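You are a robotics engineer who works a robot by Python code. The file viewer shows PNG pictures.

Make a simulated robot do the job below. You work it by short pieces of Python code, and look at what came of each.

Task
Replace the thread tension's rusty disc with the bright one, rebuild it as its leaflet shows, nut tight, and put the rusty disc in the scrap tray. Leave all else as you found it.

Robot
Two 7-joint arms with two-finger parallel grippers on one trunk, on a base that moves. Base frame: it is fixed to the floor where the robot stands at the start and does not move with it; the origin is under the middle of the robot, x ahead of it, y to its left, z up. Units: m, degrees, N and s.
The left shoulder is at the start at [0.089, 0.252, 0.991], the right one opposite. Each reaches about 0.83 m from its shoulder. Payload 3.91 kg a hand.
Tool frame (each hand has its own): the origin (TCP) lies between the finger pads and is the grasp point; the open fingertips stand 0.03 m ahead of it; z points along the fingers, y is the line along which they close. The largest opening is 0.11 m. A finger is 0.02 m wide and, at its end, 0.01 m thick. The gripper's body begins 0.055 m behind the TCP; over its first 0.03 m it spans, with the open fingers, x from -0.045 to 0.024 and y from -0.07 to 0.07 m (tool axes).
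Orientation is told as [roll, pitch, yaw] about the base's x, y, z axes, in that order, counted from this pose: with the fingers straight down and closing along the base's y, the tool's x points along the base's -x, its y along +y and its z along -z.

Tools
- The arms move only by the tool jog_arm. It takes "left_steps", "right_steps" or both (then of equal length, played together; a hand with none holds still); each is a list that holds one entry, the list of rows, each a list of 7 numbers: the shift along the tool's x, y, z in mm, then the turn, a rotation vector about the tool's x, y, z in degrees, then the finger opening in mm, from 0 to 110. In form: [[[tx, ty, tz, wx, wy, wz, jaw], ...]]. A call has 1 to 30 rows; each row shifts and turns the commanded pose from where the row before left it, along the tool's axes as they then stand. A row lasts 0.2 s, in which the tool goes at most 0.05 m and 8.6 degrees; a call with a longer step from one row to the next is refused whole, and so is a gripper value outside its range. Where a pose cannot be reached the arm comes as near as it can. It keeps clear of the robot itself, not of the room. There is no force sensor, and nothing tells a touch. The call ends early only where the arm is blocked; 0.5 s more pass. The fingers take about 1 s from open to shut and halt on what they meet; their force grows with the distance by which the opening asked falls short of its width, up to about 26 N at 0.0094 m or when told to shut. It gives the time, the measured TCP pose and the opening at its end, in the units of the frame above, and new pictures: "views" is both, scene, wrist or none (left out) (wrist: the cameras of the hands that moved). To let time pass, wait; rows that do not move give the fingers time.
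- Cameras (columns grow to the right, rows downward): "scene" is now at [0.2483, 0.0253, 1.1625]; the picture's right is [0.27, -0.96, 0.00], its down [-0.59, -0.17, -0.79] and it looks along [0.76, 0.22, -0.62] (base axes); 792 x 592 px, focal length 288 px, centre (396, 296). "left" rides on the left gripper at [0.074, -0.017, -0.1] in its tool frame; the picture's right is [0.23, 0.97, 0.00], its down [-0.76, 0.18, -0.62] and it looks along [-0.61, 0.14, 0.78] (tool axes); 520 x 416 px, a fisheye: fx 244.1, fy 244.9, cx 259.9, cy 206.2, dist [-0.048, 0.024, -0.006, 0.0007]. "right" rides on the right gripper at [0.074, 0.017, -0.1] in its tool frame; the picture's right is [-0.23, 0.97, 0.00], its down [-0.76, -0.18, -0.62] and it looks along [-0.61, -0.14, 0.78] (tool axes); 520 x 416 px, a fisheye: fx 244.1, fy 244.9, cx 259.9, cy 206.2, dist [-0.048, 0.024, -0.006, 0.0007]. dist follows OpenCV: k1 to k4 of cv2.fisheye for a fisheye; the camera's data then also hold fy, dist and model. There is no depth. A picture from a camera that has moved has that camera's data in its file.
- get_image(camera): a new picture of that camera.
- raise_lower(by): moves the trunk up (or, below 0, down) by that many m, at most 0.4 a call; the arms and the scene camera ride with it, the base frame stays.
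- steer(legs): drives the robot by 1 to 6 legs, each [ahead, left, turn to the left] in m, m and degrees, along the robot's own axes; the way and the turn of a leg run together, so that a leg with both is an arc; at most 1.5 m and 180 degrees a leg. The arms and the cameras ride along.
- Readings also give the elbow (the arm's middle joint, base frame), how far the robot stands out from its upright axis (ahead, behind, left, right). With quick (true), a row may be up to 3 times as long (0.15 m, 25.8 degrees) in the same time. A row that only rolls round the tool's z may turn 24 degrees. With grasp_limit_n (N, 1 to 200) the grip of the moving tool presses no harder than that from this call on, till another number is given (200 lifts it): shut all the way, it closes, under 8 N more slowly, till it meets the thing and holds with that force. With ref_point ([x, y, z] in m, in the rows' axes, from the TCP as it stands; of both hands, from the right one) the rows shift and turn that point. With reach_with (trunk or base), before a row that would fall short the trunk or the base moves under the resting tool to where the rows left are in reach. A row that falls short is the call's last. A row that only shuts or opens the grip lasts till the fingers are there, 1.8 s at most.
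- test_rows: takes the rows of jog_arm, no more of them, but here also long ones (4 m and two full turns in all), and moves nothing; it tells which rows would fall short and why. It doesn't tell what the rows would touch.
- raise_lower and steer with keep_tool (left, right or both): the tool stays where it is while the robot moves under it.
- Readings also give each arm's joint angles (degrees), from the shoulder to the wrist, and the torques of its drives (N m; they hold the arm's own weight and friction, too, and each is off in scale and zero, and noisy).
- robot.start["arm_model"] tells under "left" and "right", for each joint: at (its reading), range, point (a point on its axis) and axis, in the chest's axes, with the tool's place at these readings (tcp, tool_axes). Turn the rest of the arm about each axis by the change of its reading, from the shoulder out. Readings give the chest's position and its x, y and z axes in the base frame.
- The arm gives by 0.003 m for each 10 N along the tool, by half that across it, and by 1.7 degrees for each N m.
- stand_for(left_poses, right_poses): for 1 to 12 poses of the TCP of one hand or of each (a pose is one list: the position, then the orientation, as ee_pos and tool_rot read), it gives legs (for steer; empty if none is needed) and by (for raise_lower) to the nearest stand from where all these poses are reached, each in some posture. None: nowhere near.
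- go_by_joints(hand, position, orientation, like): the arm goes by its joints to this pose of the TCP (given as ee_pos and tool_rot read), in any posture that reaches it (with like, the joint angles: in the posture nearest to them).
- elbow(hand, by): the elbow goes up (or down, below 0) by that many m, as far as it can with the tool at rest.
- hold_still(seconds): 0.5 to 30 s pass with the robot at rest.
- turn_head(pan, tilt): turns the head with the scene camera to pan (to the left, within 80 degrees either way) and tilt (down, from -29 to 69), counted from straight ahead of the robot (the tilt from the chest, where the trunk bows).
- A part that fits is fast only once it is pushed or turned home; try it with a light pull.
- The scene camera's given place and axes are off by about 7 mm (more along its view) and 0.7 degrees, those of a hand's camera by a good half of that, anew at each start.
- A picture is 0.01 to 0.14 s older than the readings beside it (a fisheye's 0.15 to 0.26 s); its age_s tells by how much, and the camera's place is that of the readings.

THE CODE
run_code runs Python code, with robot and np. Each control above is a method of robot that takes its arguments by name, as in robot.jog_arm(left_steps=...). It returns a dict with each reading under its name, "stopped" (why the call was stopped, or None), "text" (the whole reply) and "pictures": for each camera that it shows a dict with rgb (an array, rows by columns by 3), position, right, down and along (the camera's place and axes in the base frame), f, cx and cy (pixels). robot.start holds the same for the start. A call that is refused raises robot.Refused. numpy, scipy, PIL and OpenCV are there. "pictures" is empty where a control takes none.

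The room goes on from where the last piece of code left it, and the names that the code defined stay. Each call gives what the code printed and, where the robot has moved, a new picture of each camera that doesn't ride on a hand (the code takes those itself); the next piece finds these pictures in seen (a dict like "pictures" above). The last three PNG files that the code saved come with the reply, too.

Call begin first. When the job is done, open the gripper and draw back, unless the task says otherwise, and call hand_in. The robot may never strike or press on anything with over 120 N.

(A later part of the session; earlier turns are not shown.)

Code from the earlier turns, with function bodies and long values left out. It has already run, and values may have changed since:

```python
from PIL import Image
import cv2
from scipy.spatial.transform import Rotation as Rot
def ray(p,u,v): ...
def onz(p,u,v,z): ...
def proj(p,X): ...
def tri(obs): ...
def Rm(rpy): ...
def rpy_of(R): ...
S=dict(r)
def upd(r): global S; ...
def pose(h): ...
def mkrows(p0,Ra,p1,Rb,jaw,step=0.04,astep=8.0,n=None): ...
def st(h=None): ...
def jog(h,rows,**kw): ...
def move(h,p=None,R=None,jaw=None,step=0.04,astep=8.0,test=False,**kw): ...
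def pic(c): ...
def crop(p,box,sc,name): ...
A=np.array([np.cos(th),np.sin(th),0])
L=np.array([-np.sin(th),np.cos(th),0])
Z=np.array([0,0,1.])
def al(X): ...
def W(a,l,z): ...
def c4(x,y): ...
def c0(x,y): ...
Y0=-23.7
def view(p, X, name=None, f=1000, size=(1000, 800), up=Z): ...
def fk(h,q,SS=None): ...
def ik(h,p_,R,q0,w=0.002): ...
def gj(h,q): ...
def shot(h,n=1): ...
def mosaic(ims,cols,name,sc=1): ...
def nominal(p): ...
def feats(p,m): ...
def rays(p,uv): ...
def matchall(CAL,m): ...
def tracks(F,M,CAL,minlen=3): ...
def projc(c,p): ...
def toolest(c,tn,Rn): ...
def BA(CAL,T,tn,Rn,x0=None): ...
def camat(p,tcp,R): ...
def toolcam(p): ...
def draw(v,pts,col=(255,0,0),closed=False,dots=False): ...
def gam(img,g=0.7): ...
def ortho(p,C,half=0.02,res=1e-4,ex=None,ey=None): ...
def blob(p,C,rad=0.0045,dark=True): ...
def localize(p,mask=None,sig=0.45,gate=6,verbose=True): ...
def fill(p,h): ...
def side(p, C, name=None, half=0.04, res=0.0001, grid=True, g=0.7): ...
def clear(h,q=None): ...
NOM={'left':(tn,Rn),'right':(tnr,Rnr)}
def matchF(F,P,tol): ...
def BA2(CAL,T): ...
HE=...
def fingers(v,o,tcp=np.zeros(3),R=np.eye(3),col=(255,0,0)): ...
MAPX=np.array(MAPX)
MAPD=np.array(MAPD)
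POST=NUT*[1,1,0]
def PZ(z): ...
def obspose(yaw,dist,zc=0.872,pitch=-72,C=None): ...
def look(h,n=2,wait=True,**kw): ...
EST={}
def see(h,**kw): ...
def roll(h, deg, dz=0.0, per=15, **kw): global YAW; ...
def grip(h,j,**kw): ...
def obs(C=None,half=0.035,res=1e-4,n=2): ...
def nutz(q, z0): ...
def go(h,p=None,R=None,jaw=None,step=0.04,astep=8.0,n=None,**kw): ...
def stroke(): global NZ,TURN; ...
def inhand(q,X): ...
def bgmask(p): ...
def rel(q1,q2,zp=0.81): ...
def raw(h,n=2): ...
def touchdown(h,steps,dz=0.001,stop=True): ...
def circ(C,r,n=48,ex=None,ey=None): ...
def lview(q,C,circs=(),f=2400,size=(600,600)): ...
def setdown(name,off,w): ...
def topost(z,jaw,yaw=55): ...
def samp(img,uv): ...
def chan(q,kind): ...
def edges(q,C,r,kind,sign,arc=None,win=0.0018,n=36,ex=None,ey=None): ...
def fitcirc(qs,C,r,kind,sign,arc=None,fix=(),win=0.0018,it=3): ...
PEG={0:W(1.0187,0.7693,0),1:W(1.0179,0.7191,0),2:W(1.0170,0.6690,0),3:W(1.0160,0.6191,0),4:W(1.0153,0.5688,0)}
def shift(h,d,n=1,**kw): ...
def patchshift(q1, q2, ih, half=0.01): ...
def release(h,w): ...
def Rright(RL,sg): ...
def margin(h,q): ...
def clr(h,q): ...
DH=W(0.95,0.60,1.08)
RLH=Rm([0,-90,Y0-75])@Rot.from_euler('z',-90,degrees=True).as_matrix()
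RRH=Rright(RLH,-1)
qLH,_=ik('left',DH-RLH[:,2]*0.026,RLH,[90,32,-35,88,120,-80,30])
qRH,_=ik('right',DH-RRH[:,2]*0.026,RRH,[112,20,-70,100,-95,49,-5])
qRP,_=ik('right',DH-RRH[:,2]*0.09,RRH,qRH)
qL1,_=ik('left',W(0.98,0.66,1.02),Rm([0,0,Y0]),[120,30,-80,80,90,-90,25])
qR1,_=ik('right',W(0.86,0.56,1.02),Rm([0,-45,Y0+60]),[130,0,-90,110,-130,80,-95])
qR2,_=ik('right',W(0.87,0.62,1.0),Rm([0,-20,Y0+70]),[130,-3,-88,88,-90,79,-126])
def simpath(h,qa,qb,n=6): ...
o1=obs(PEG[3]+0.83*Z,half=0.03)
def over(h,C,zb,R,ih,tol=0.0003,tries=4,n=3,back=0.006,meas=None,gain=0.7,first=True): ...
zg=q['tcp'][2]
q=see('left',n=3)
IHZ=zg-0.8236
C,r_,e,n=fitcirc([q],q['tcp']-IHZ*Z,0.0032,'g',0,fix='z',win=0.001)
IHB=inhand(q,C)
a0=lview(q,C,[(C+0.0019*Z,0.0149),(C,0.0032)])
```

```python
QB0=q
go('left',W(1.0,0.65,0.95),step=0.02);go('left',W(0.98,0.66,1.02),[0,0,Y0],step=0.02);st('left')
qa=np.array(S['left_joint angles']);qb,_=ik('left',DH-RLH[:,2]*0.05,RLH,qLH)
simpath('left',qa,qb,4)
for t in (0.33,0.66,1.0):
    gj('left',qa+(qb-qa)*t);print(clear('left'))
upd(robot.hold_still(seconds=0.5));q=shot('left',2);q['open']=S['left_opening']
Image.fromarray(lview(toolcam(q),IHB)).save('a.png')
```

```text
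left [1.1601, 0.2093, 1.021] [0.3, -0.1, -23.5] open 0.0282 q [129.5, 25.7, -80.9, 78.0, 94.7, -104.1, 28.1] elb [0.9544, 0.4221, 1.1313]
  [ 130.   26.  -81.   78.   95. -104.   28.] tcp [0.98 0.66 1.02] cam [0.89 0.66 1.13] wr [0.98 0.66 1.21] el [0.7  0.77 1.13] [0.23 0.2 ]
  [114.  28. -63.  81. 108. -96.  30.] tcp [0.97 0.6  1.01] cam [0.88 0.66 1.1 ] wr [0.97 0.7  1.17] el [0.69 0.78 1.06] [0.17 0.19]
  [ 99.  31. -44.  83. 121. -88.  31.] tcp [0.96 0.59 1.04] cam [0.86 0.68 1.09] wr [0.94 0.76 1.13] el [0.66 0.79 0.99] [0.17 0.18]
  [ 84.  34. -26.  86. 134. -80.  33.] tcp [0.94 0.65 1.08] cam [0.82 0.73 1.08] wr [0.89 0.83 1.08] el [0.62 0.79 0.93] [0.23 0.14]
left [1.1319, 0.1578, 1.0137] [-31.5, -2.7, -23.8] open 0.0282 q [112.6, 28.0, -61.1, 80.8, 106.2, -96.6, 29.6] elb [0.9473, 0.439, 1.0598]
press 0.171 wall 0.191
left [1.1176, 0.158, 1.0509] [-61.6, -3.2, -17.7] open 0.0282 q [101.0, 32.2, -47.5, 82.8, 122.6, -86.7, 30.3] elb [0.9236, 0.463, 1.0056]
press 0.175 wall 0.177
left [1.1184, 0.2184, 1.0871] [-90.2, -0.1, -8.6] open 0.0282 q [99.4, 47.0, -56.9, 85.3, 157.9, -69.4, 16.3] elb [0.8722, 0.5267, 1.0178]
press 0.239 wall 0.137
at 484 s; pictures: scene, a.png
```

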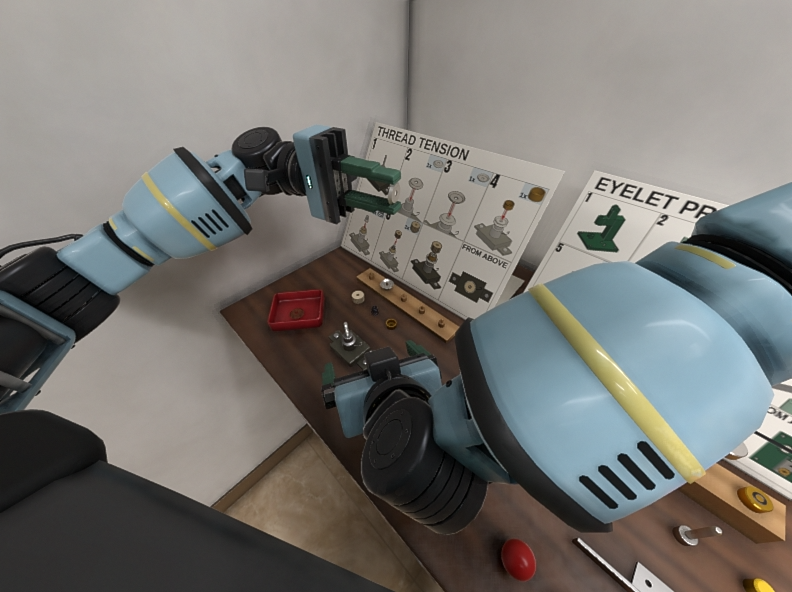

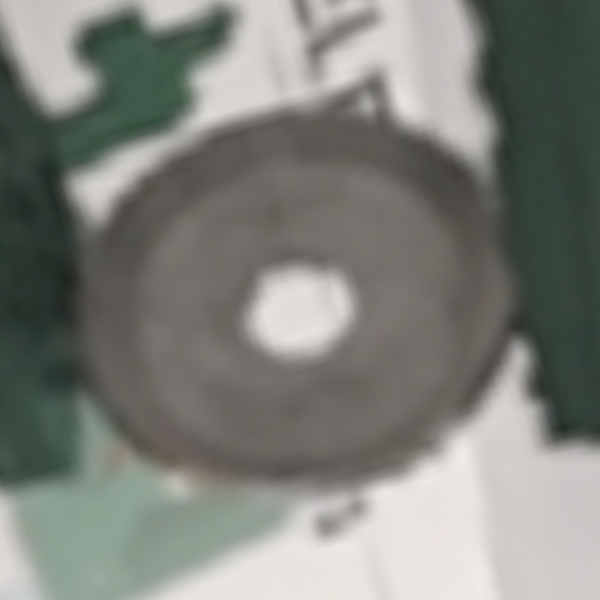

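```python
move('right',W(0.85,0.55,0.98),[0,-48,Y0+60],jaw=46,step=0.02);st('right');print(clear('right'))
qa=np.array(S['right_joint angles']);qb,_=ik('right',DH-RRH[:,2]*0.10,RRH,[120,28,-75,106,-85,47,-10]);simpath('right',qa,qb,5)
for t in (0.33,0.66,1.0):
    gj('right',qa+(qb-qa)*t);print(clear('right'))
upd(robot.hold_still(seconds=0.5));st()
def rawm(h,n=2):
    q=shot(h,n);q['open']=S[h+'_opening'];return camat(q,*toolest(q,*NOM[h]))
ql=rawm('left');qr=rawm('right')
Image.fromarray(np.hstack([ql['rgb'],qr['rgb']])).resize((1560,624),Image.BICUBIC).save('a.png')
```

```text
right [1.001, 0.1633, 0.9798] [0.0, -47.8, 36.3] open 0.0461 q [152.3, 2.6, -109.5, 121.7, -125.3, 58.7, -76.4] elb [0.9519, -0.1858, 1.2511]
press 0.123 wall 0.423
  [ 152.    3. -110.  122. -125.   59.  -76.] tcp [0.85 0.55 0.98] cam [0.78 0.43 0.99] wr [0.78 0.43 1.11] el [0.95 0.21 1.25] [0.12 0.42]
  [ 143.   11.  -99.  118. -113.   54.  -60.] tcp [0.85 0.56 1.  ] cam [0.75 0.46 1.04] wr [0.82 0.43 1.14] el [0.99 0.18 1.21] [0.13 0.42]
  [ 134.   19.  -88.  114. -101.   50.  -44.] tcp [0.86 0.56 1.04] cam [0.78 0.48 1.13] wr [0.88 0.42 1.17] el [1.01 0.14 1.16] [0.13 0.42]
  [125.  27. -77. 111. -89.  46. -28.] tcp [0.91 0.54 1.08] cam [0.87 0.48 1.2 ] wr [0.95 0.39 1.18] el [1.02 0.1  1.11] [0.13 0.43]
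  [115.  35. -67. 107. -77.  42. -12.] tcp [0.97 0.51 1.11] cam [0.99 0.44 1.24] wr [1.02 0.34 1.18] el [1.02 0.05 1.07] [0.14 0.47]
right [1.0015, 0.1698, 1.0138] [40.3, -15.2, -12.8] open 0.0461 q [139.5, 13.4, -95.0, 116.6, -109.0, 53.4, -55.4] elb [0.978, -0.2439, 1.1937]
press 0.129 wall 0.417
right [1.0359, 0.1443, 1.0661] [45.3, 30.1, -37.9] open 0.0461 q [129.0, 24.2, -82.2, 111.8, -92.0, 46.4, -34.0] elb [0.9786, -0.3074, 1.1383]
press 0.131 wall 0.427
right [1.097, 0.0742, 1.1169] [-0.7, 70.2, -99.2] open 0.0461 q [120.7, 36.8, -73.4, 106.7, -70.7, 36.8, -14.5] elb [0.9521, -0.3713, 1.0925]
press 0.143 wall 0.466
left [1.1183, 0.2179, 1.0871] [-89.9, -0.4, -8.7] open 0.0282 q [100.4, 47.3, -58.2, 85.3, 158.7, -69.2, 15.8] elb [0.8741, 0.5283, 1.0183]
right [1.0967, 0.0743, 1.1164] [-0.1, 70.2, -98.6] open 0.0461 q [120.7, 36.8, -73.5, 106.7, -70.8, 36.7, -14.6] elb [0.9521, -0.3713, 1.0925]
at 490 s; pictures: scene, a.png
```

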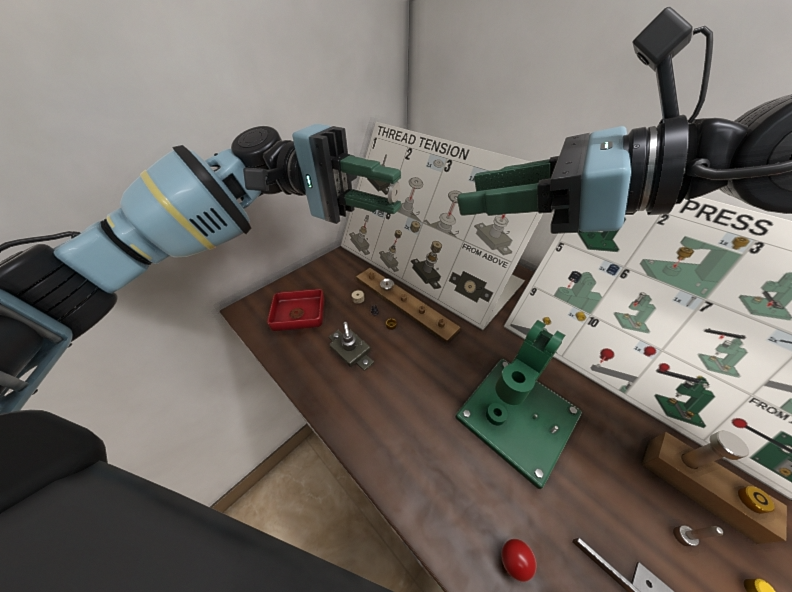

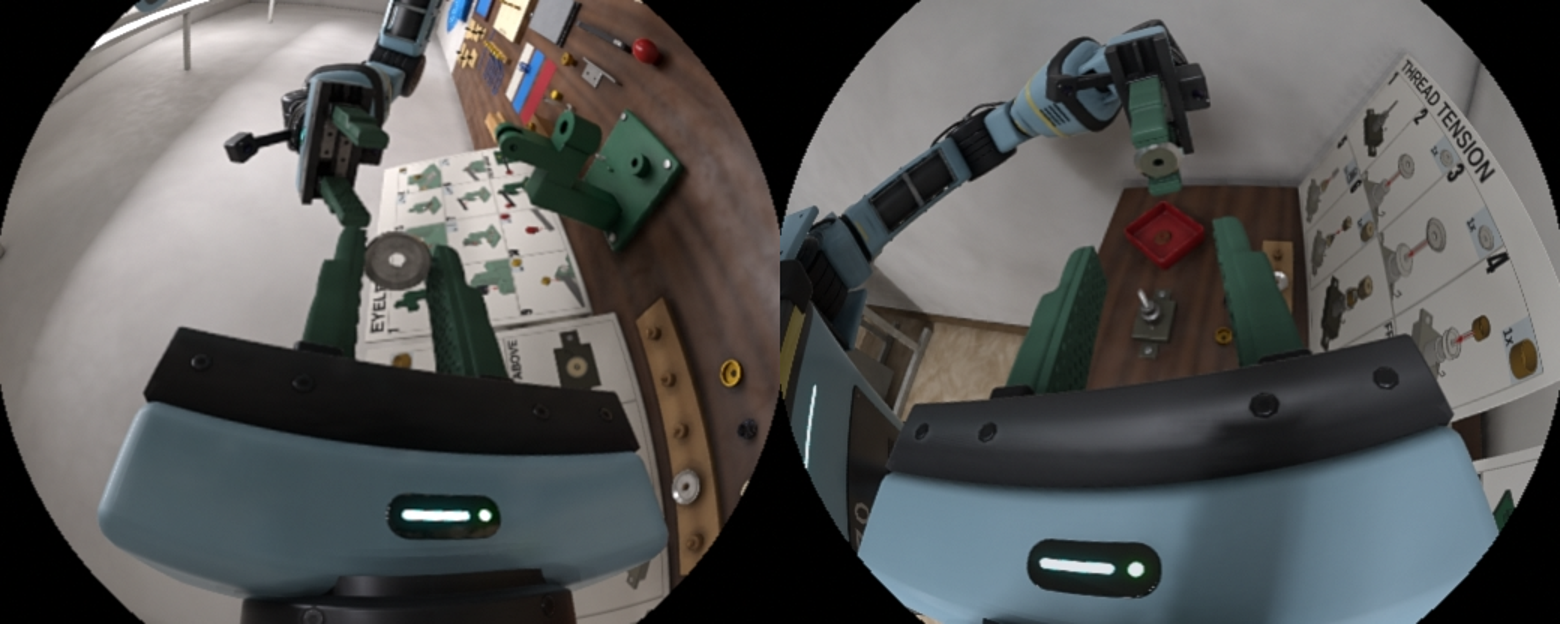

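```python
IHL=np.array([0.0003,0.0002,0.0252]);IHR=np.array([0,0,0.025])
EST['left']=(ql['tcp'],ql['R']);EST['right']=(qr['tcp'],qr['R'])
def htarget(ql):
    D=ql['tcp']+ql['R']@IHL;RR=Rright(ql['R'],-1);return D,RR,D-RR@IHR
D,RR,pR=htarget(ql);zL=ql['R'][:,2]
move('right',pR,RR,test=True)
go('right',pR+zL*0.022,RR,step=0.015);print(clear('right'))
def both():
    upd(robot.hold_still(seconds=0.5));ql=rawm('left',3);qr=rawm('right',3);D=ql['tcp']+ql['R']@IHL;ims=[]
    for q,o in((ql,qr),(qr,ql)):
        v=view(q,D,f=1700,size=(800,800),up=-q['R'][:,0]);v['rgb']=gam(v['rgb']).copy()
        fingers(v,o['open']/2,o['tcp'],o['R'],(255,255,0))
        for u in proj(v,np.r_[circ(D,0.0148,32,ql['R'][:,0],ql['R'][:,1]),circ(D+0.0022*ql['R'][:,2],0.0032,12,ql['R'][:,0],ql['R'][:,1])]): cv2.circle(v['rgb'],tuple(int(x) for x in np.round(u*8)),10,(255,0,0),-1,cv2.LINE_AA,3)
        ims.append(v['rgb'])
    mosaic(ims,2,'a.png');print('disc in R',inhand(qr,D)*1000,'n in R',qr['R'].T@-ql['R'][:,2]);return ql,qr
ql,qr=both()
```

```text
every row is in reach
press 0.149 wall 0.394
disc in R [ 7.9757  0.6839 45.5929] n in R [ 0.3453 -0.0018  0.9385]
at 492 s; pictures: scene, a.png
```

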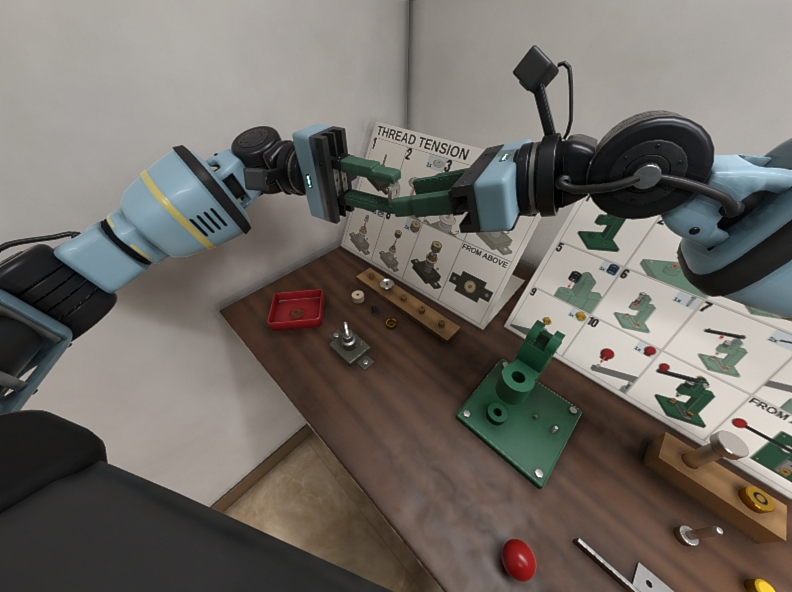

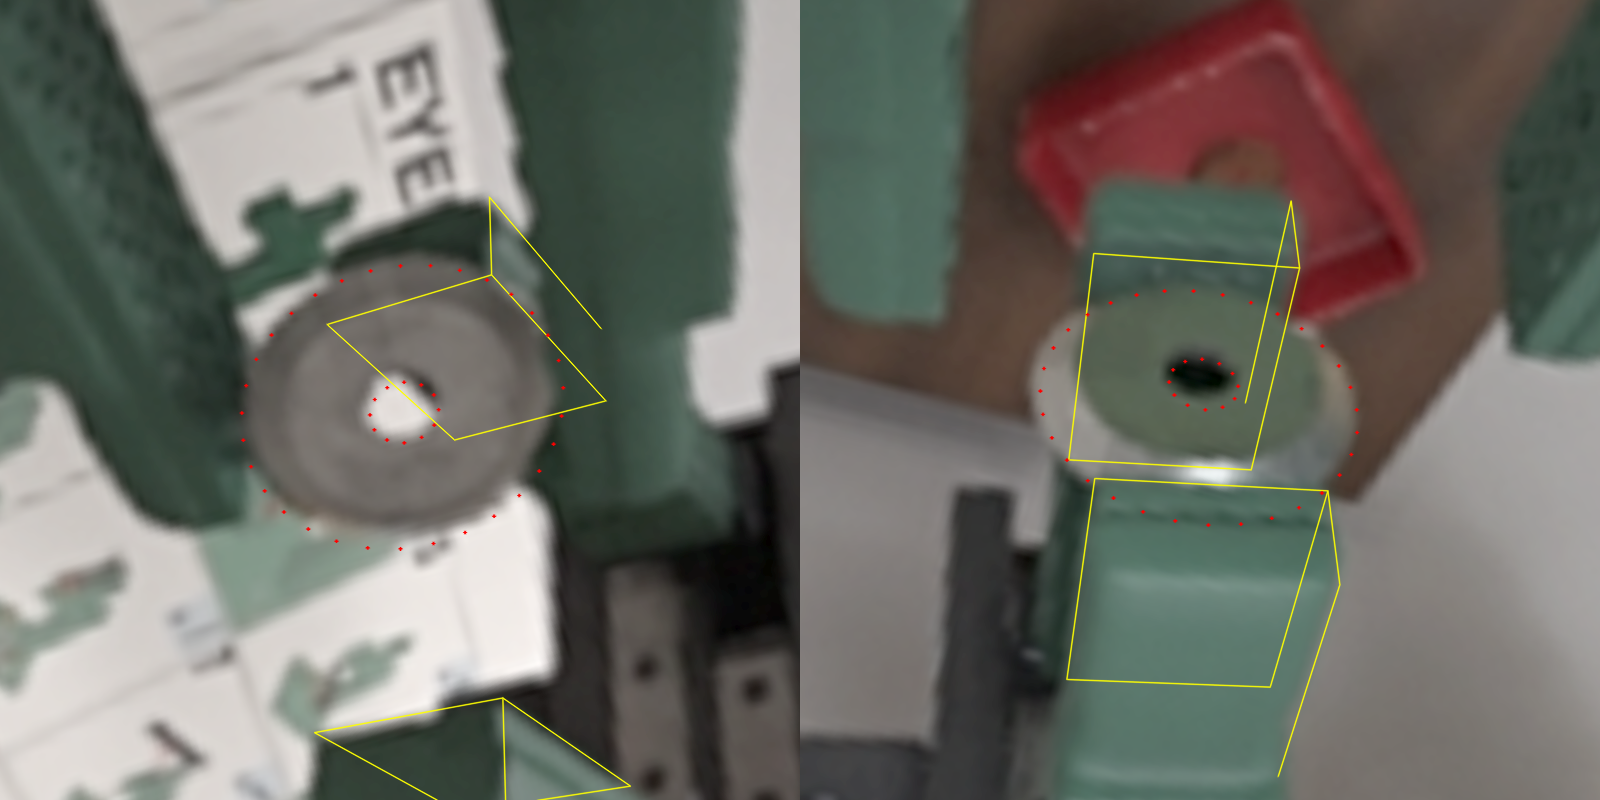

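```python
EST['right']=((EST['right'][0]+qr['tcp'])/2,EST['right'][1])
EST['left']=((EST['left'][0]+ql['tcp'])/2,Rot.from_matrix([EST['left'][1],ql['R']]).mean().as_matrix())
D,RR,pR=htarget(dict(tcp=EST['left'][0],R=EST['left'][1]))
go('right',pR,RR,step=0.004,jaw=40);print(S['stopped'])
ql,qr=both()
```

```text
None
disc in R [-0.7906 -0.8374 25.3492] n in R [ 0.3454 -0.0021  0.9385]
at 494 s; pictures: scene, a.png
```

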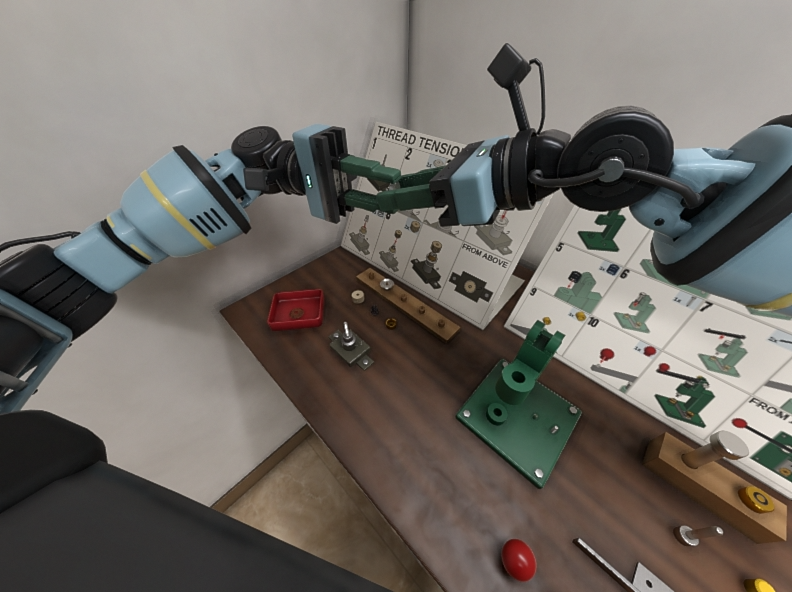

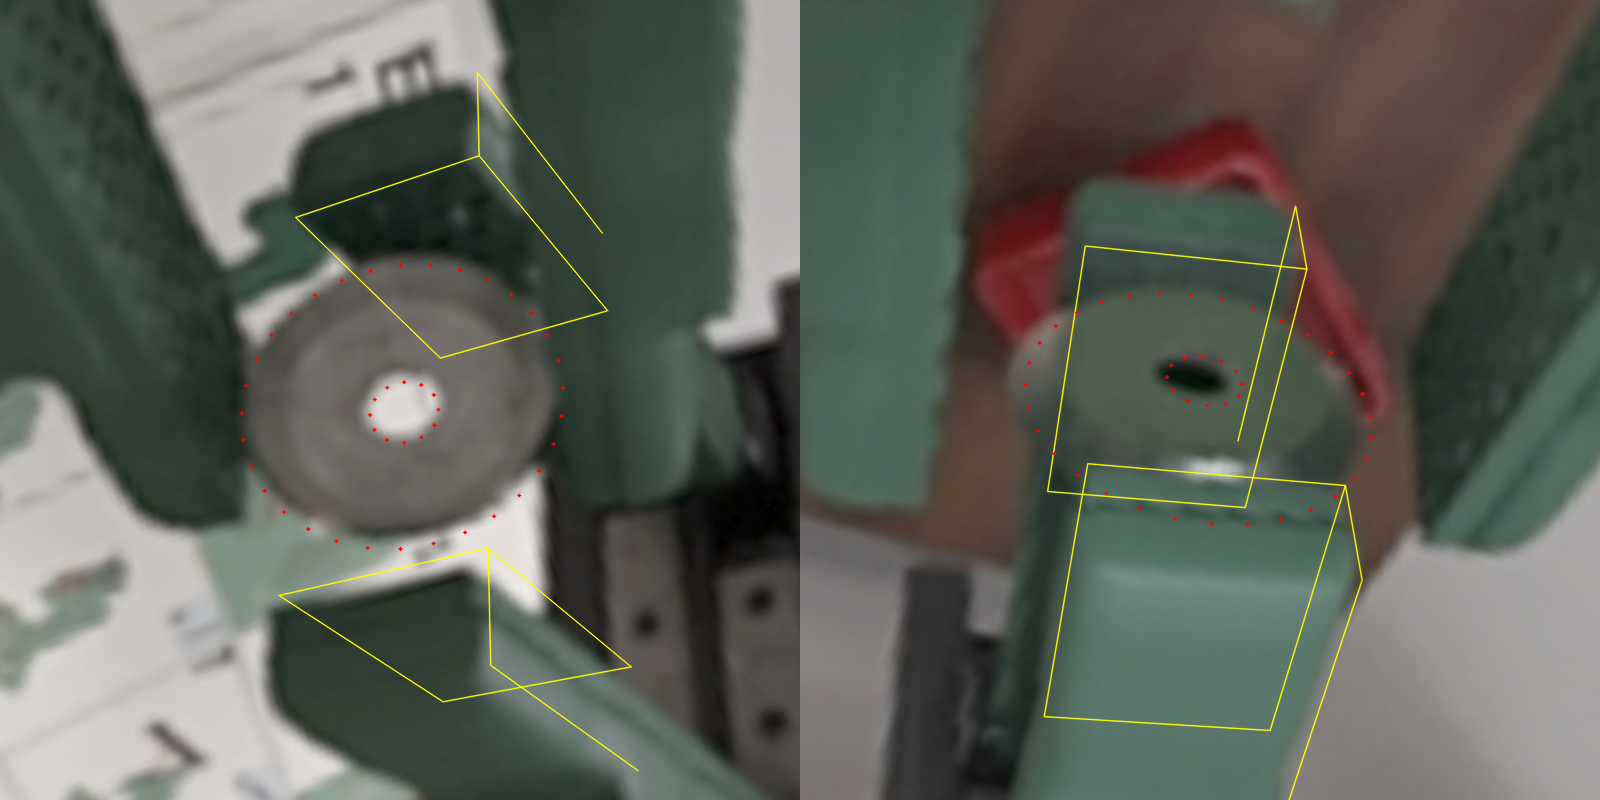

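```python
grip('right',0,grasp_limit_n=15);ql,qr=both();print(S['left_opening'],S['right_opening'])
```

```text
opening 0.0284
disc in R [-0.7507 -0.8385 25.3346] n in R [ 0.3454 -0.0021  0.9385]
0.0282 0.0285
at 496 s; pictures: scene, a.png
```

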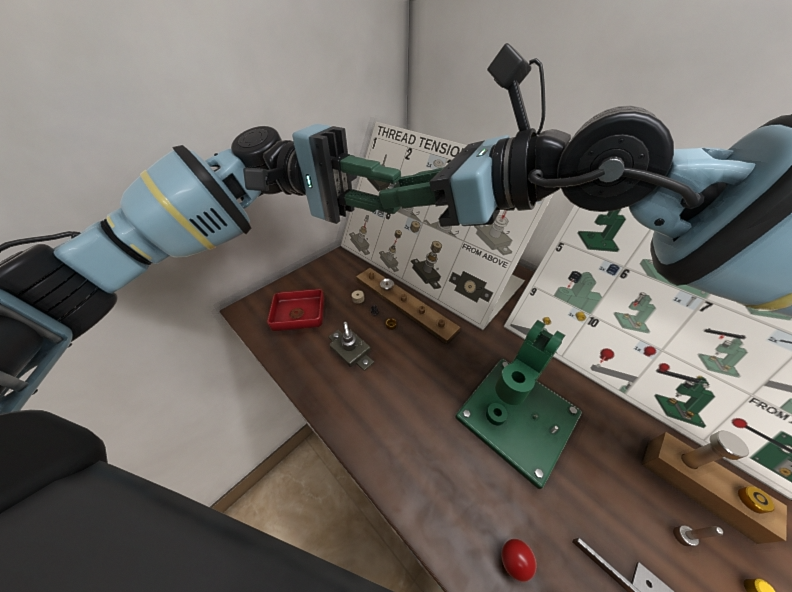

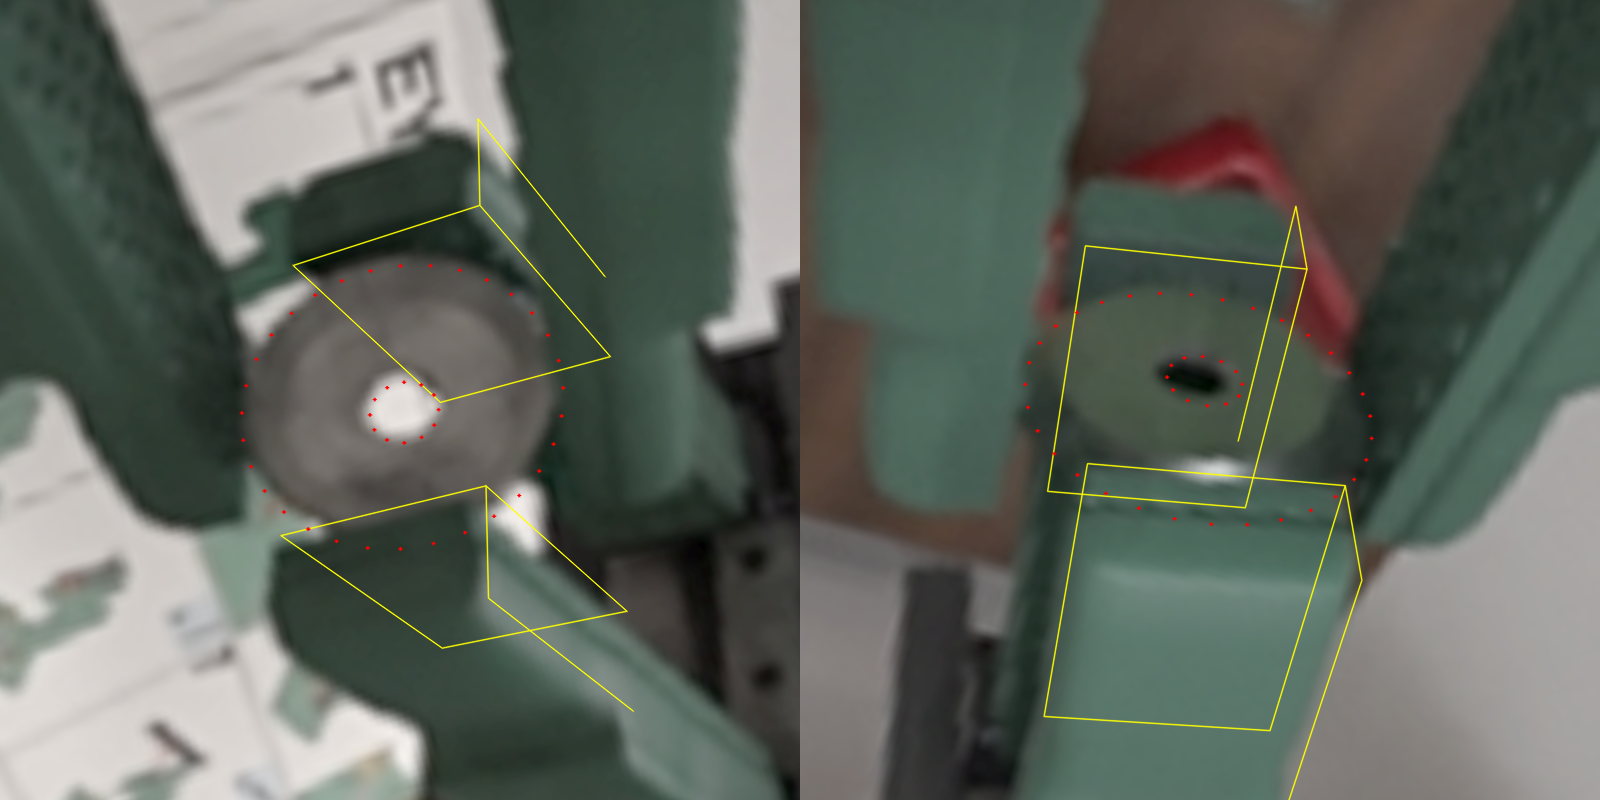

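```python
release('left',44);upd(robot.hold_still(seconds=0.5));print(S['left_opening'],S['right_opening'])
zL=EST['left'][1][:,2]
shift('left',-0.018*zL,n=5)
upd(robot.hold_still(seconds=0.5));ql=rawm('left',3);qr=rawm('right',3)
def dview(q,D,n,f=1700,size=(800,800),fing=None):
    ex=np.cross(n,[0.3,0.5,0.81]);ex/=np.linalg.norm(ex);ey=np.cross(n,ex)
    v=view(q,D,f=f,size=size,up=-q['R'][:,0]);v['rgb']=gam(v['rgb']).copy()
    if fing: fingers(v,fing['open']/2,fing['tcp'],fing['R'],(255,255,0))
    for u in proj(v,np.r_[circ(D,0.0148,32,ex,ey),circ(D-0.0028*n,0.0032,12,ex,ey),circ(D-0.0028*n,0.011,24,ex,ey)]): cv2.circle(v['rgb'],tuple(int(x) for x in np.round(u*8)),10,(255,0,0),-1,cv2.LINE_AA,3)
    return v['rgb']
NR=np.array([np.sin(np.radians(20)),0,np.cos(np.radians(20))]);IHR=np.array([-0.0008,0.0004,0.0253])
mosaic([dview(q,qr['tcp']+qr['R']@IHR,qr['R']@NR,fing=qr) for q in (ql,qr)],2,'a.png');print(S['right_opening'])
```

```text
0.0441 0.0285
0.0285
at 500 s; pictures: scene, a.png
```

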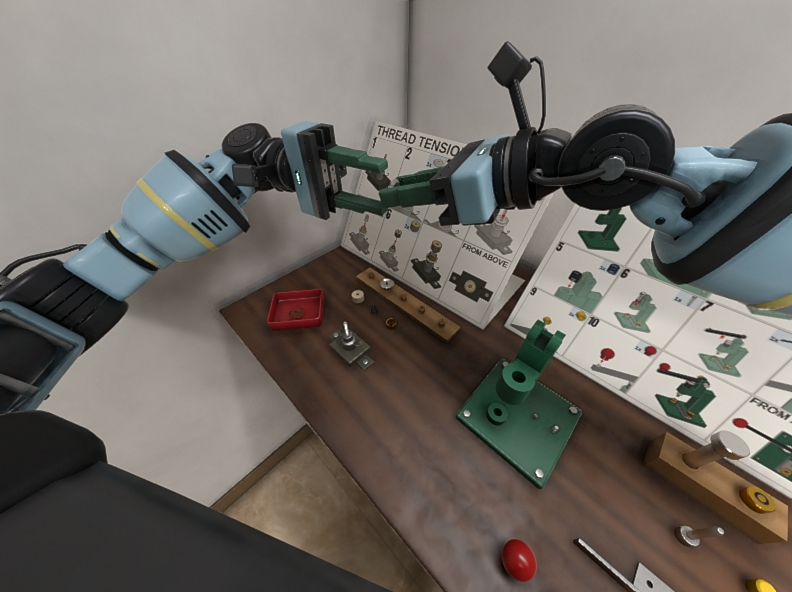

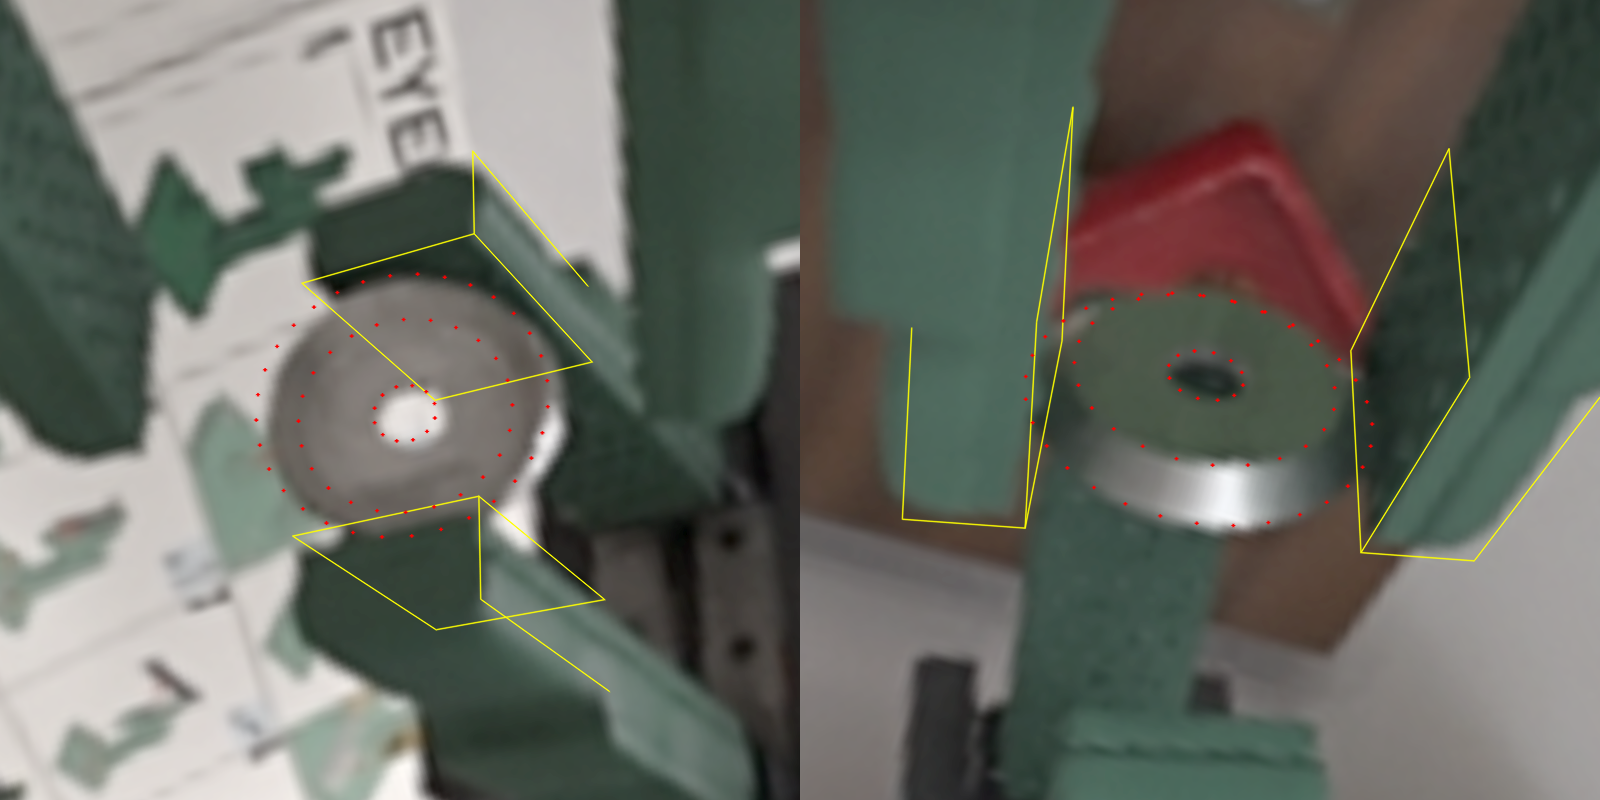

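```python
def obsposeL(yaw,dist,zc,pitch):
    R=Rm([0,pitch,Y0+yaw]);d=A*np.cos(np.radians(yaw))+L*np.sin(np.radians(yaw))
    return POST-d*dist+zc*Z-R@HE['left'][0],R
for ya,di,zc,pi_ in [(-20,0.22,0.92,-55),(-30,0.22,0.92,-55),(-20,0.22,0.96,-35),(-35,0.22,0.96,-35),(-10,0.22,0.97,-30)]:
    po,Ro=obsposeL(ya,di,zc,pi_)
    for q0 in ([110,50,-80,130,70,-60,30],[140,50,-100,130,70,-60,30]):
        q,e=ik('left',po,Ro,q0);print(ya,zc,pi_,al(po).round(3),q.round(0),round(e,1),al(fk('left',q)[2][3]).round(2),al(fk('left',q)[2][5]).round(2),np.round(clr('left',q),2))
```

```text
-20 0.92 -55 [0.786 0.711 0.922] [105.  92. -86. 137.  81. -26.   0.] 0.0 [0.35 0.84 1.08] [0.64 0.76 1.03] [0.31 0.13 0.92 0.79]
-20 0.92 -55 [0.786 0.711 0.922] [ 130.   92. -111.  137.   81.  -27.    0.] 0.0 [0.34 0.84 1.08] [0.64 0.76 1.03] [0.31 0.13 0.92 0.79]
-30 0.92 -55 [0.796 0.723 0.922] [104.  89. -84. 129. 109. -30. -32.] 0.0 [0.36 0.85 1.08] [0.66 0.8  1.03] [0.32 0.13 0.92 0.8 ]
-30 0.92 -55 [0.796 0.723 0.922] [ 129.   89. -110.  129.  110.  -30.  -33.] 0.0 [0.36 0.85 1.08] [0.66 0.8  1.03] [0.32 0.13 0.92 0.8 ]
-20 0.96 -35 [0.779 0.714 0.916] [109.  85. -80. 136.  84. -54.   6.] 0.0 [0.39 0.85 1.08] [0.68 0.75 1.07] [0.31 0.12 0.92 0.78]
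-20 0.96 -35 [0.779 0.714 0.916] [ 133.   84. -106.  136.   84.  -52.    7.] 0.0 [0.39 0.86 1.09] [0.68 0.75 1.07] [0.31 0.12 0.92 0.78]
-35 0.96 -35 [0.796 0.733 0.916] [107.  81. -78. 125.  99. -57. -21.] 0.0 [0.4  0.86 1.07] [0.71 0.8  1.07] [0.33 0.12 0.92 0.8 ]
-35 0.96 -35 [0.796 0.733 0.916] [ 131.   81. -104.  125.  102.  -53.  -22.] 0.0 [0.41 0.86 1.09] [0.71 0.8  1.07] [0.33 0.12 0.92 0.8 ]
-10 0.97 -30 [0.767 0.699 0.916] [110.  82. -80. 141.  76. -63.  26.] 0.0 [0.4  0.86 1.08] [0.67 0.72 1.08] [0.31 0.12 0.92 0.77]
-10 0.97 -30 [0.767 0.699 0.916] [ 135.   82. -106.  141.   76.  -60.   27.] 0.0 [0.4  0.86 1.1 ] [0.67 0.72 1.08] [0.31 0.12 0.92 0.77]
at 500 s; pictures: none, as the robot has not moved
```

```python
RRc=EST['right'][1]
shift('right',-0.06*(RRc@NR),n=4)
qa=np.array(S['left_joint angles']);qb,e=ik('left',W(0.88,0.80,1.0),Rm([0,0,Y0-10]),[125,55,-85,100,105,-90,20]);simpath('left',qa,qb,5)
qa2=np.array(S['right_joint angles']);qb2,e=ik('right',W(0.86,0.62,0.99),Rm([0,-20,Y0+70]),[133,-5,-88,84,-92,79,-133]);simpath('right',qa2,qb2,5)
```

```text
[ 95.  46. -49.  83. 153. -74.  20.] tcp [0.93 0.67 1.09] cam [0.82 0.75 1.09] wr [0.88 0.85 1.09] el [0.59 0.83 1.  ] [0.25 0.12]
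  [104.  47. -59.  85. 139. -80.  16.] tcp [0.92 0.66 1.05] cam [0.82 0.75 1.08] wr [0.89 0.83 1.12] el [0.59 0.84 1.03] [0.23 0.14]
  [114.  48. -68.  86. 125. -87.  12.] tcp [0.91 0.68 1.01] cam [0.81 0.76 1.07] wr [0.89 0.82 1.15] el [0.59 0.84 1.07] [0.25 0.13]
  [123.  49. -78.  88. 111. -94.   8.] tcp [0.9  0.73 0.99] cam [0.8  0.79 1.09] wr [0.89 0.81 1.17] el [0.59 0.85 1.1 ] [0.3  0.13]
  [ 132.   50.  -88.   89.   97. -100.    4.] tcp [0.88 0.8  1.  ] cam [0.79 0.82 1.11] wr [0.88 0.8  1.19] el [0.58 0.85 1.13] [0.37 0.13]
  [120.  31. -76. 104. -77.  34. -11.] tcp [0.96 0.55 1.1 ] cam [0.98 0.48 1.22] wr [1.01 0.37 1.16] el [1.03 0.07 1.09] [0.14 0.43]
  [123.  22. -79. 100. -81.  45. -41.] tcp [0.93 0.58 1.06] cam [0.9  0.51 1.18] wr [0.98 0.43 1.17] el [1.02 0.13 1.1 ] [0.14 0.4 ]
  [126.  13. -82.  95. -85.  56. -71.] tcp [0.9  0.6  1.03] cam [0.83 0.52 1.13] wr [0.94 0.48 1.17] el [1.01 0.18 1.12] [0.15 0.38]
  [ 130.    4.  -85.   90.  -89.   67. -101.] tcp [0.88 0.61 1.01] cam [0.81 0.51 1.08] wr [0.89 0.52 1.17] el [0.98 0.23 1.14] [0.16 0.36]
  [ 133.   -6.  -88.   86.  -93.   78. -131.] tcp [0.86 0.62 0.99] cam [0.82 0.51 1.06] wr [0.84 0.56 1.17] el [0.95 0.27 1.15] [0.17 0.35]
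at 501 s; pictures: scene
```

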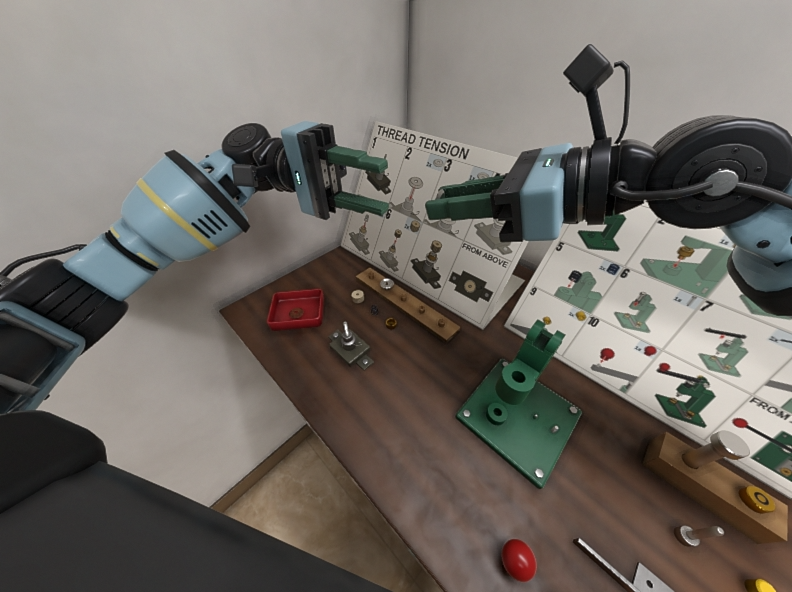

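```python
for t in (0.33,0.66,1.0):
    gj('left',qa+(qb-qa)*t);print(clear('left'))
move('left',W(0.86,0.81,0.905),[0,0,Y0-10],jaw=10,step=0.025);st('left');print(clear('left'))
# right hand by tool rows along the simulated joint path (gentle)
for t in (0.25,0.5,0.75,1.0):
    a,b,_=fk('right',qa2+(qb2-qa2)*t);r=move('right',a,b,astep=6);st('right');print(clear('right'))
    if r['stopped']:break
qr=see('right',n=3);ql=see('left',n=3)
Image.fromarray(np.hstack([ql['rgb'],qr['rgb']])).resize((1560,624),Image.BICUBIC).save('a.png')
```

```text
left [1.1103, 0.2358, 1.0337] [-59.6, -8.9, -17.8] open 0.0441 q [109.9, 48.4, -66.6, 85.7, 137.1, -80.5, 12.7] elb [0.8802, 0.5374, 1.0547]
press 0.237 wall 0.131
left [1.1168, 0.2894, 1.0014] [-29.0, -8.6, -28.4] open 0.0441 q [119.1, 48.4, -72.6, 87.2, 115.5, -92.7, 10.4] elb [0.8841, 0.5348, 1.084]
press 0.283 wall 0.132
left [1.126, 0.3776, 0.9942] [-0.3, 0.3, -33.7] open 0.0441 q [134.0, 50.2, -93.6, 89.4, 98.9, -97.1, 4.0] elb [0.8702, 0.5395, 1.1462]
press 0.370 wall 0.131
left [1.1146, 0.3969, 0.904] [0.1, 0.2, -33.6] open 0.0189 q [124.3, 54.9, -95.9, 94.4, 92.1, -87.5, 3.8] elb [0.8538, 0.5594, 1.1071]
press 0.384 wall 0.121
right [1.0839, 0.1538, 1.0767] [42.0, 42.4, -43.2] open 0.0285 q [124.4, 21.9, -78.0, 99.4, -80.6, 45.9, -40.8] elb [0.9861, -0.2964, 1.1135]
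press 0.151 wall 0.399
right [1.0643, 0.1863, 1.0315] [41.3, 11.1, -19.7] open 0.0285 q [129.0, 12.9, -84.4, 95.3, -83.4, 54.1, -70.3] elb [0.9911, -0.2429, 1.1287]
press 0.151 wall 0.376
right [1.051, 0.2074, 1.0017] [26.8, -12.6, 9.2] open 0.0285 q [132.1, 3.6, -88.1, 90.1, -86.0, 63.9, -101.8] elb [0.9919, -0.1897, 1.1497]
press 0.163 wall 0.361
right [1.0377, 0.2227, 0.9865] [-0.3, -20.0, 46.0] open 0.0285 q [137.2, -6.2, -92.7, 85.5, -88.9, 73.6, -130.6] elb [0.9778, -0.1307, 1.1714]
press 0.175 wall 0.353
loc n 225 / 265 corr [-0.42 -0.61  0.38  0.01  0.01 -0.01] sd [0.17 0.2  0.23] tcp [0.8604 0.6209 0.9859] [ -0.11 -20.11  45.91]
loc: few
at 515 s; pictures: scene, a.png
```

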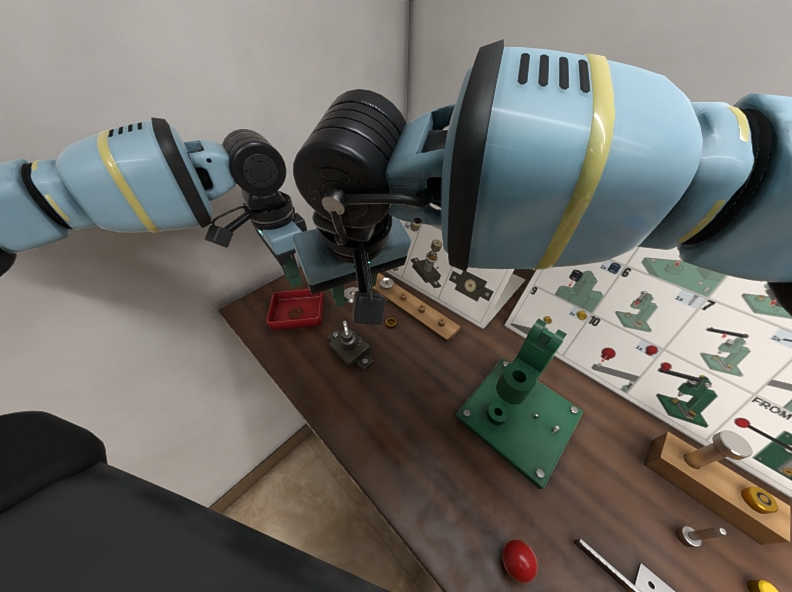

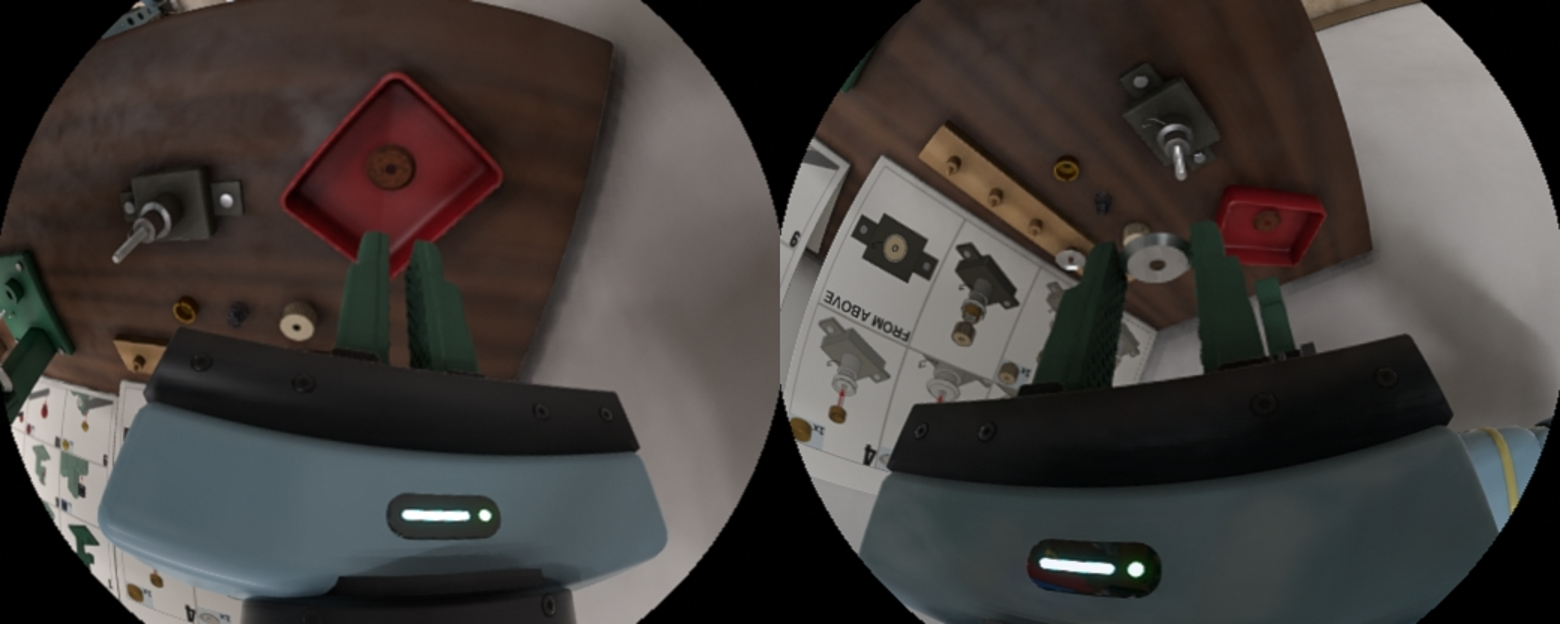

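```python
xa=np.stack([MAPX@A,MAPX@L,MAPX[:,2]],1);keep=~((np.hypot(xa[:,0]-0.844,xa[:,1]-0.808)<0.07)&(xa[:,2]<0.85));MAPX=MAPX[keep];MAPD=MAPD[keep];print(keep.sum())
RP=Rm([0,-20,Y0+70]);IHR=np.array([-0.0004,0.0004,0.0255])
go('right',PZ(0.93)-RP@IHR,RP,step=0.02);see('right');print(clear('right'))
go('right',PZ(0.89)-RP@IHR,RP,step=0.01);qr=see('right',n=3);ql=rawm('left',3);print(clear('right'))
def dots(v,P_,col=(255,0,0)):
    for u in proj(v,P_): cv2.circle(v['rgb'],tuple(int(x) for x in np.round(u*8)),10,col,-1,cv2.LINE_AA,3)
def pview(q,D,f=2600,size=(800,800),C=None):
    v=view(q,PZ(0.882) if C is None else C,f=f,size=size);v['rgb']=gam(v['rgb']).copy()
    dots(v,np.r_[circ(D,0.0148,32),circ(D+0.0028*Z,0.0032,12),circ(D+0.0028*Z,0.011,24)]);dots(v,np.r_[circ(PZ(0.878),0.0025,10),circ(PZ(0.8455),0.0085,20)],(0,255,255));return v
D=qr['tcp']+qr['R']@IHR;print(al(D))
mosaic([pview(qr,D)['rgb'],pview(ql,D,f=3400)['rgb']],2,'a.png')
```

```text
5368
loc n 199 / 228 corr [ 0.25  0.13  0.75 -0.01 -0.04 -0.  ] sd [0.15 0.16 0.22] tcp [0.858  0.6526 0.9531] [ -0.21 -20.12  46.38]
press 0.148 wall 0.321
loc n 119 / 139 corr [ 0.14  0.06 -0.32 -0.01  0.04  0.02] sd [0.16 0.15 0.24] tcp [0.8592 0.6534 0.914 ] [  0.16 -19.56  46.3 ]
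press 0.119 wall 0.321
[0.8618 0.6619 0.8901]
at 518 s; pictures: scene, a.png
```

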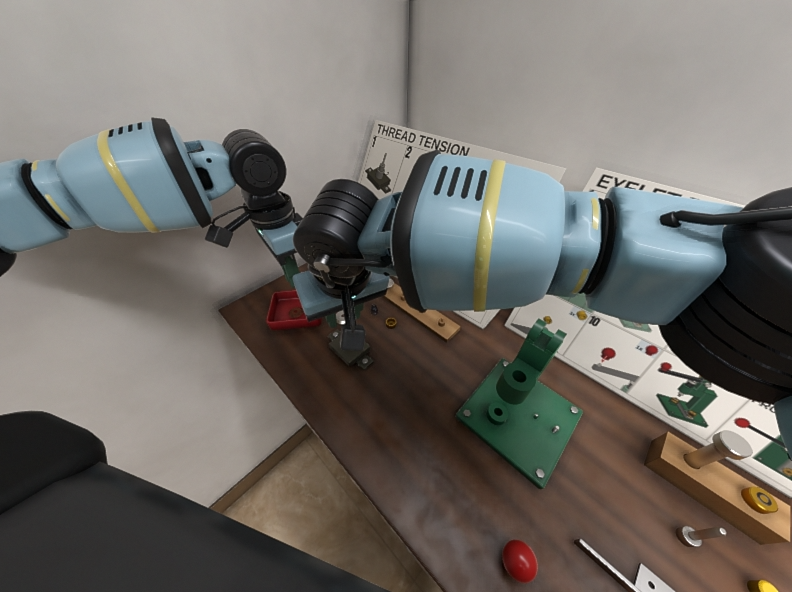

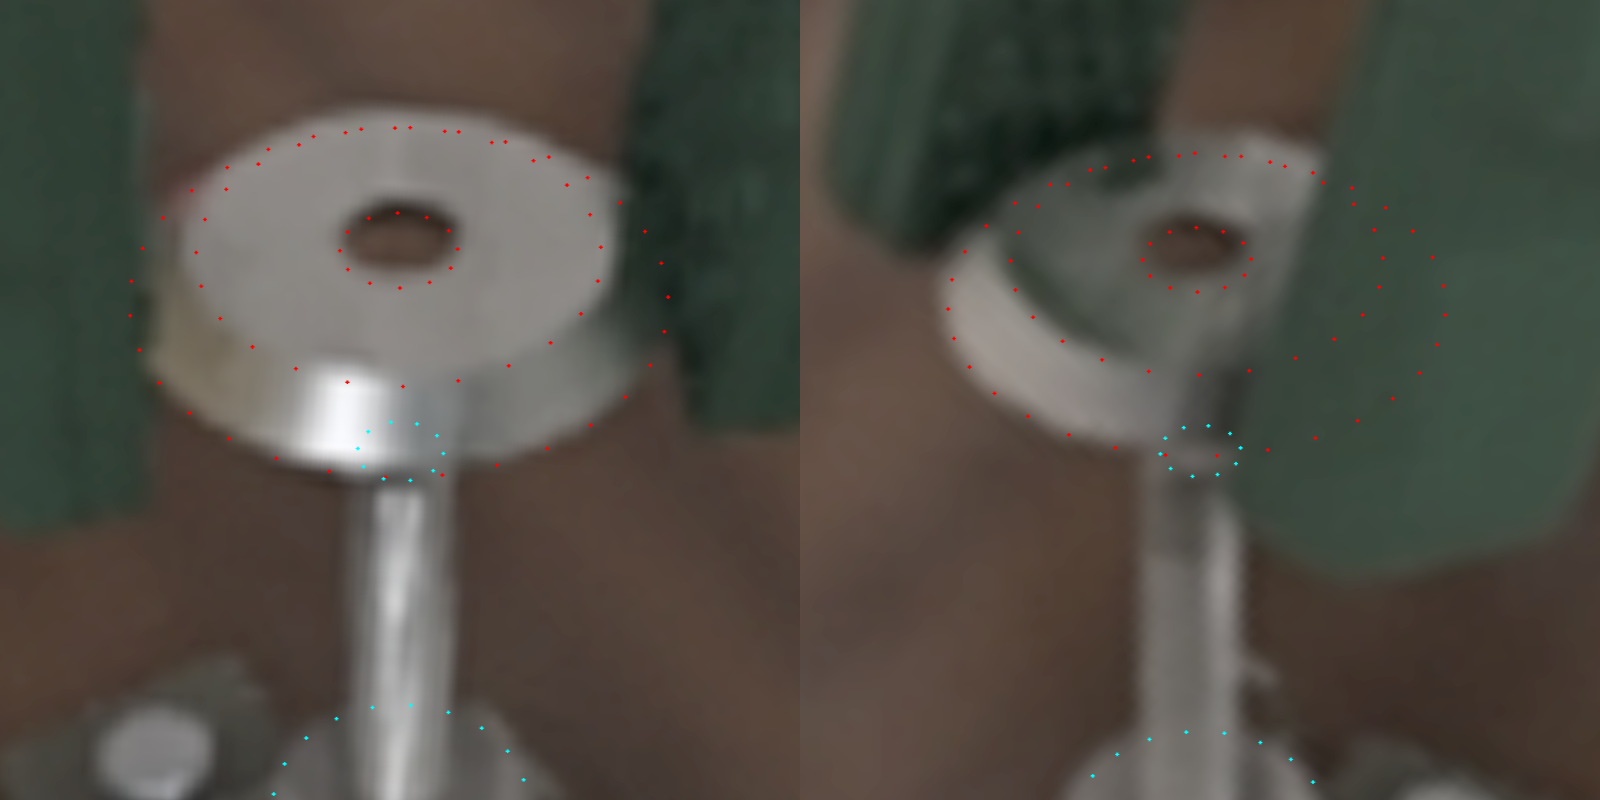

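```python
IHR=IHR+RP.T@(0.0009*Z)
def two(C=None):
    qr=look('right',n=3);ql=rawm('left',3);D=qr['tcp']+qr['R']@IHR;print('disc',((al(D-POST))*1000).round(2),S['right_opening'],clear('right'))
    return qr,ql,[pview(qr,D,C=C)['rgb'],pview(ql,D,f=3400,C=C)['rgb']]
shift('right',-0.0125*Z,n=6);qr,ql,ims=two(PZ(0.876));mosaic(ims,2,'a.png')
```

```text
loc n 100 / 119 corr [-0.36 -0.54 -0.23 -0.06  0.03  0.  ] sd [0.18 0.15 0.24] tcp [0.8594 0.6529 0.902 ] [  0.05 -19.53  46.29]
disc [  0.36  -0.19 879.04] 0.0285 press 0.111 wall 0.321
at 520 s; pictures: scene, a.png
```

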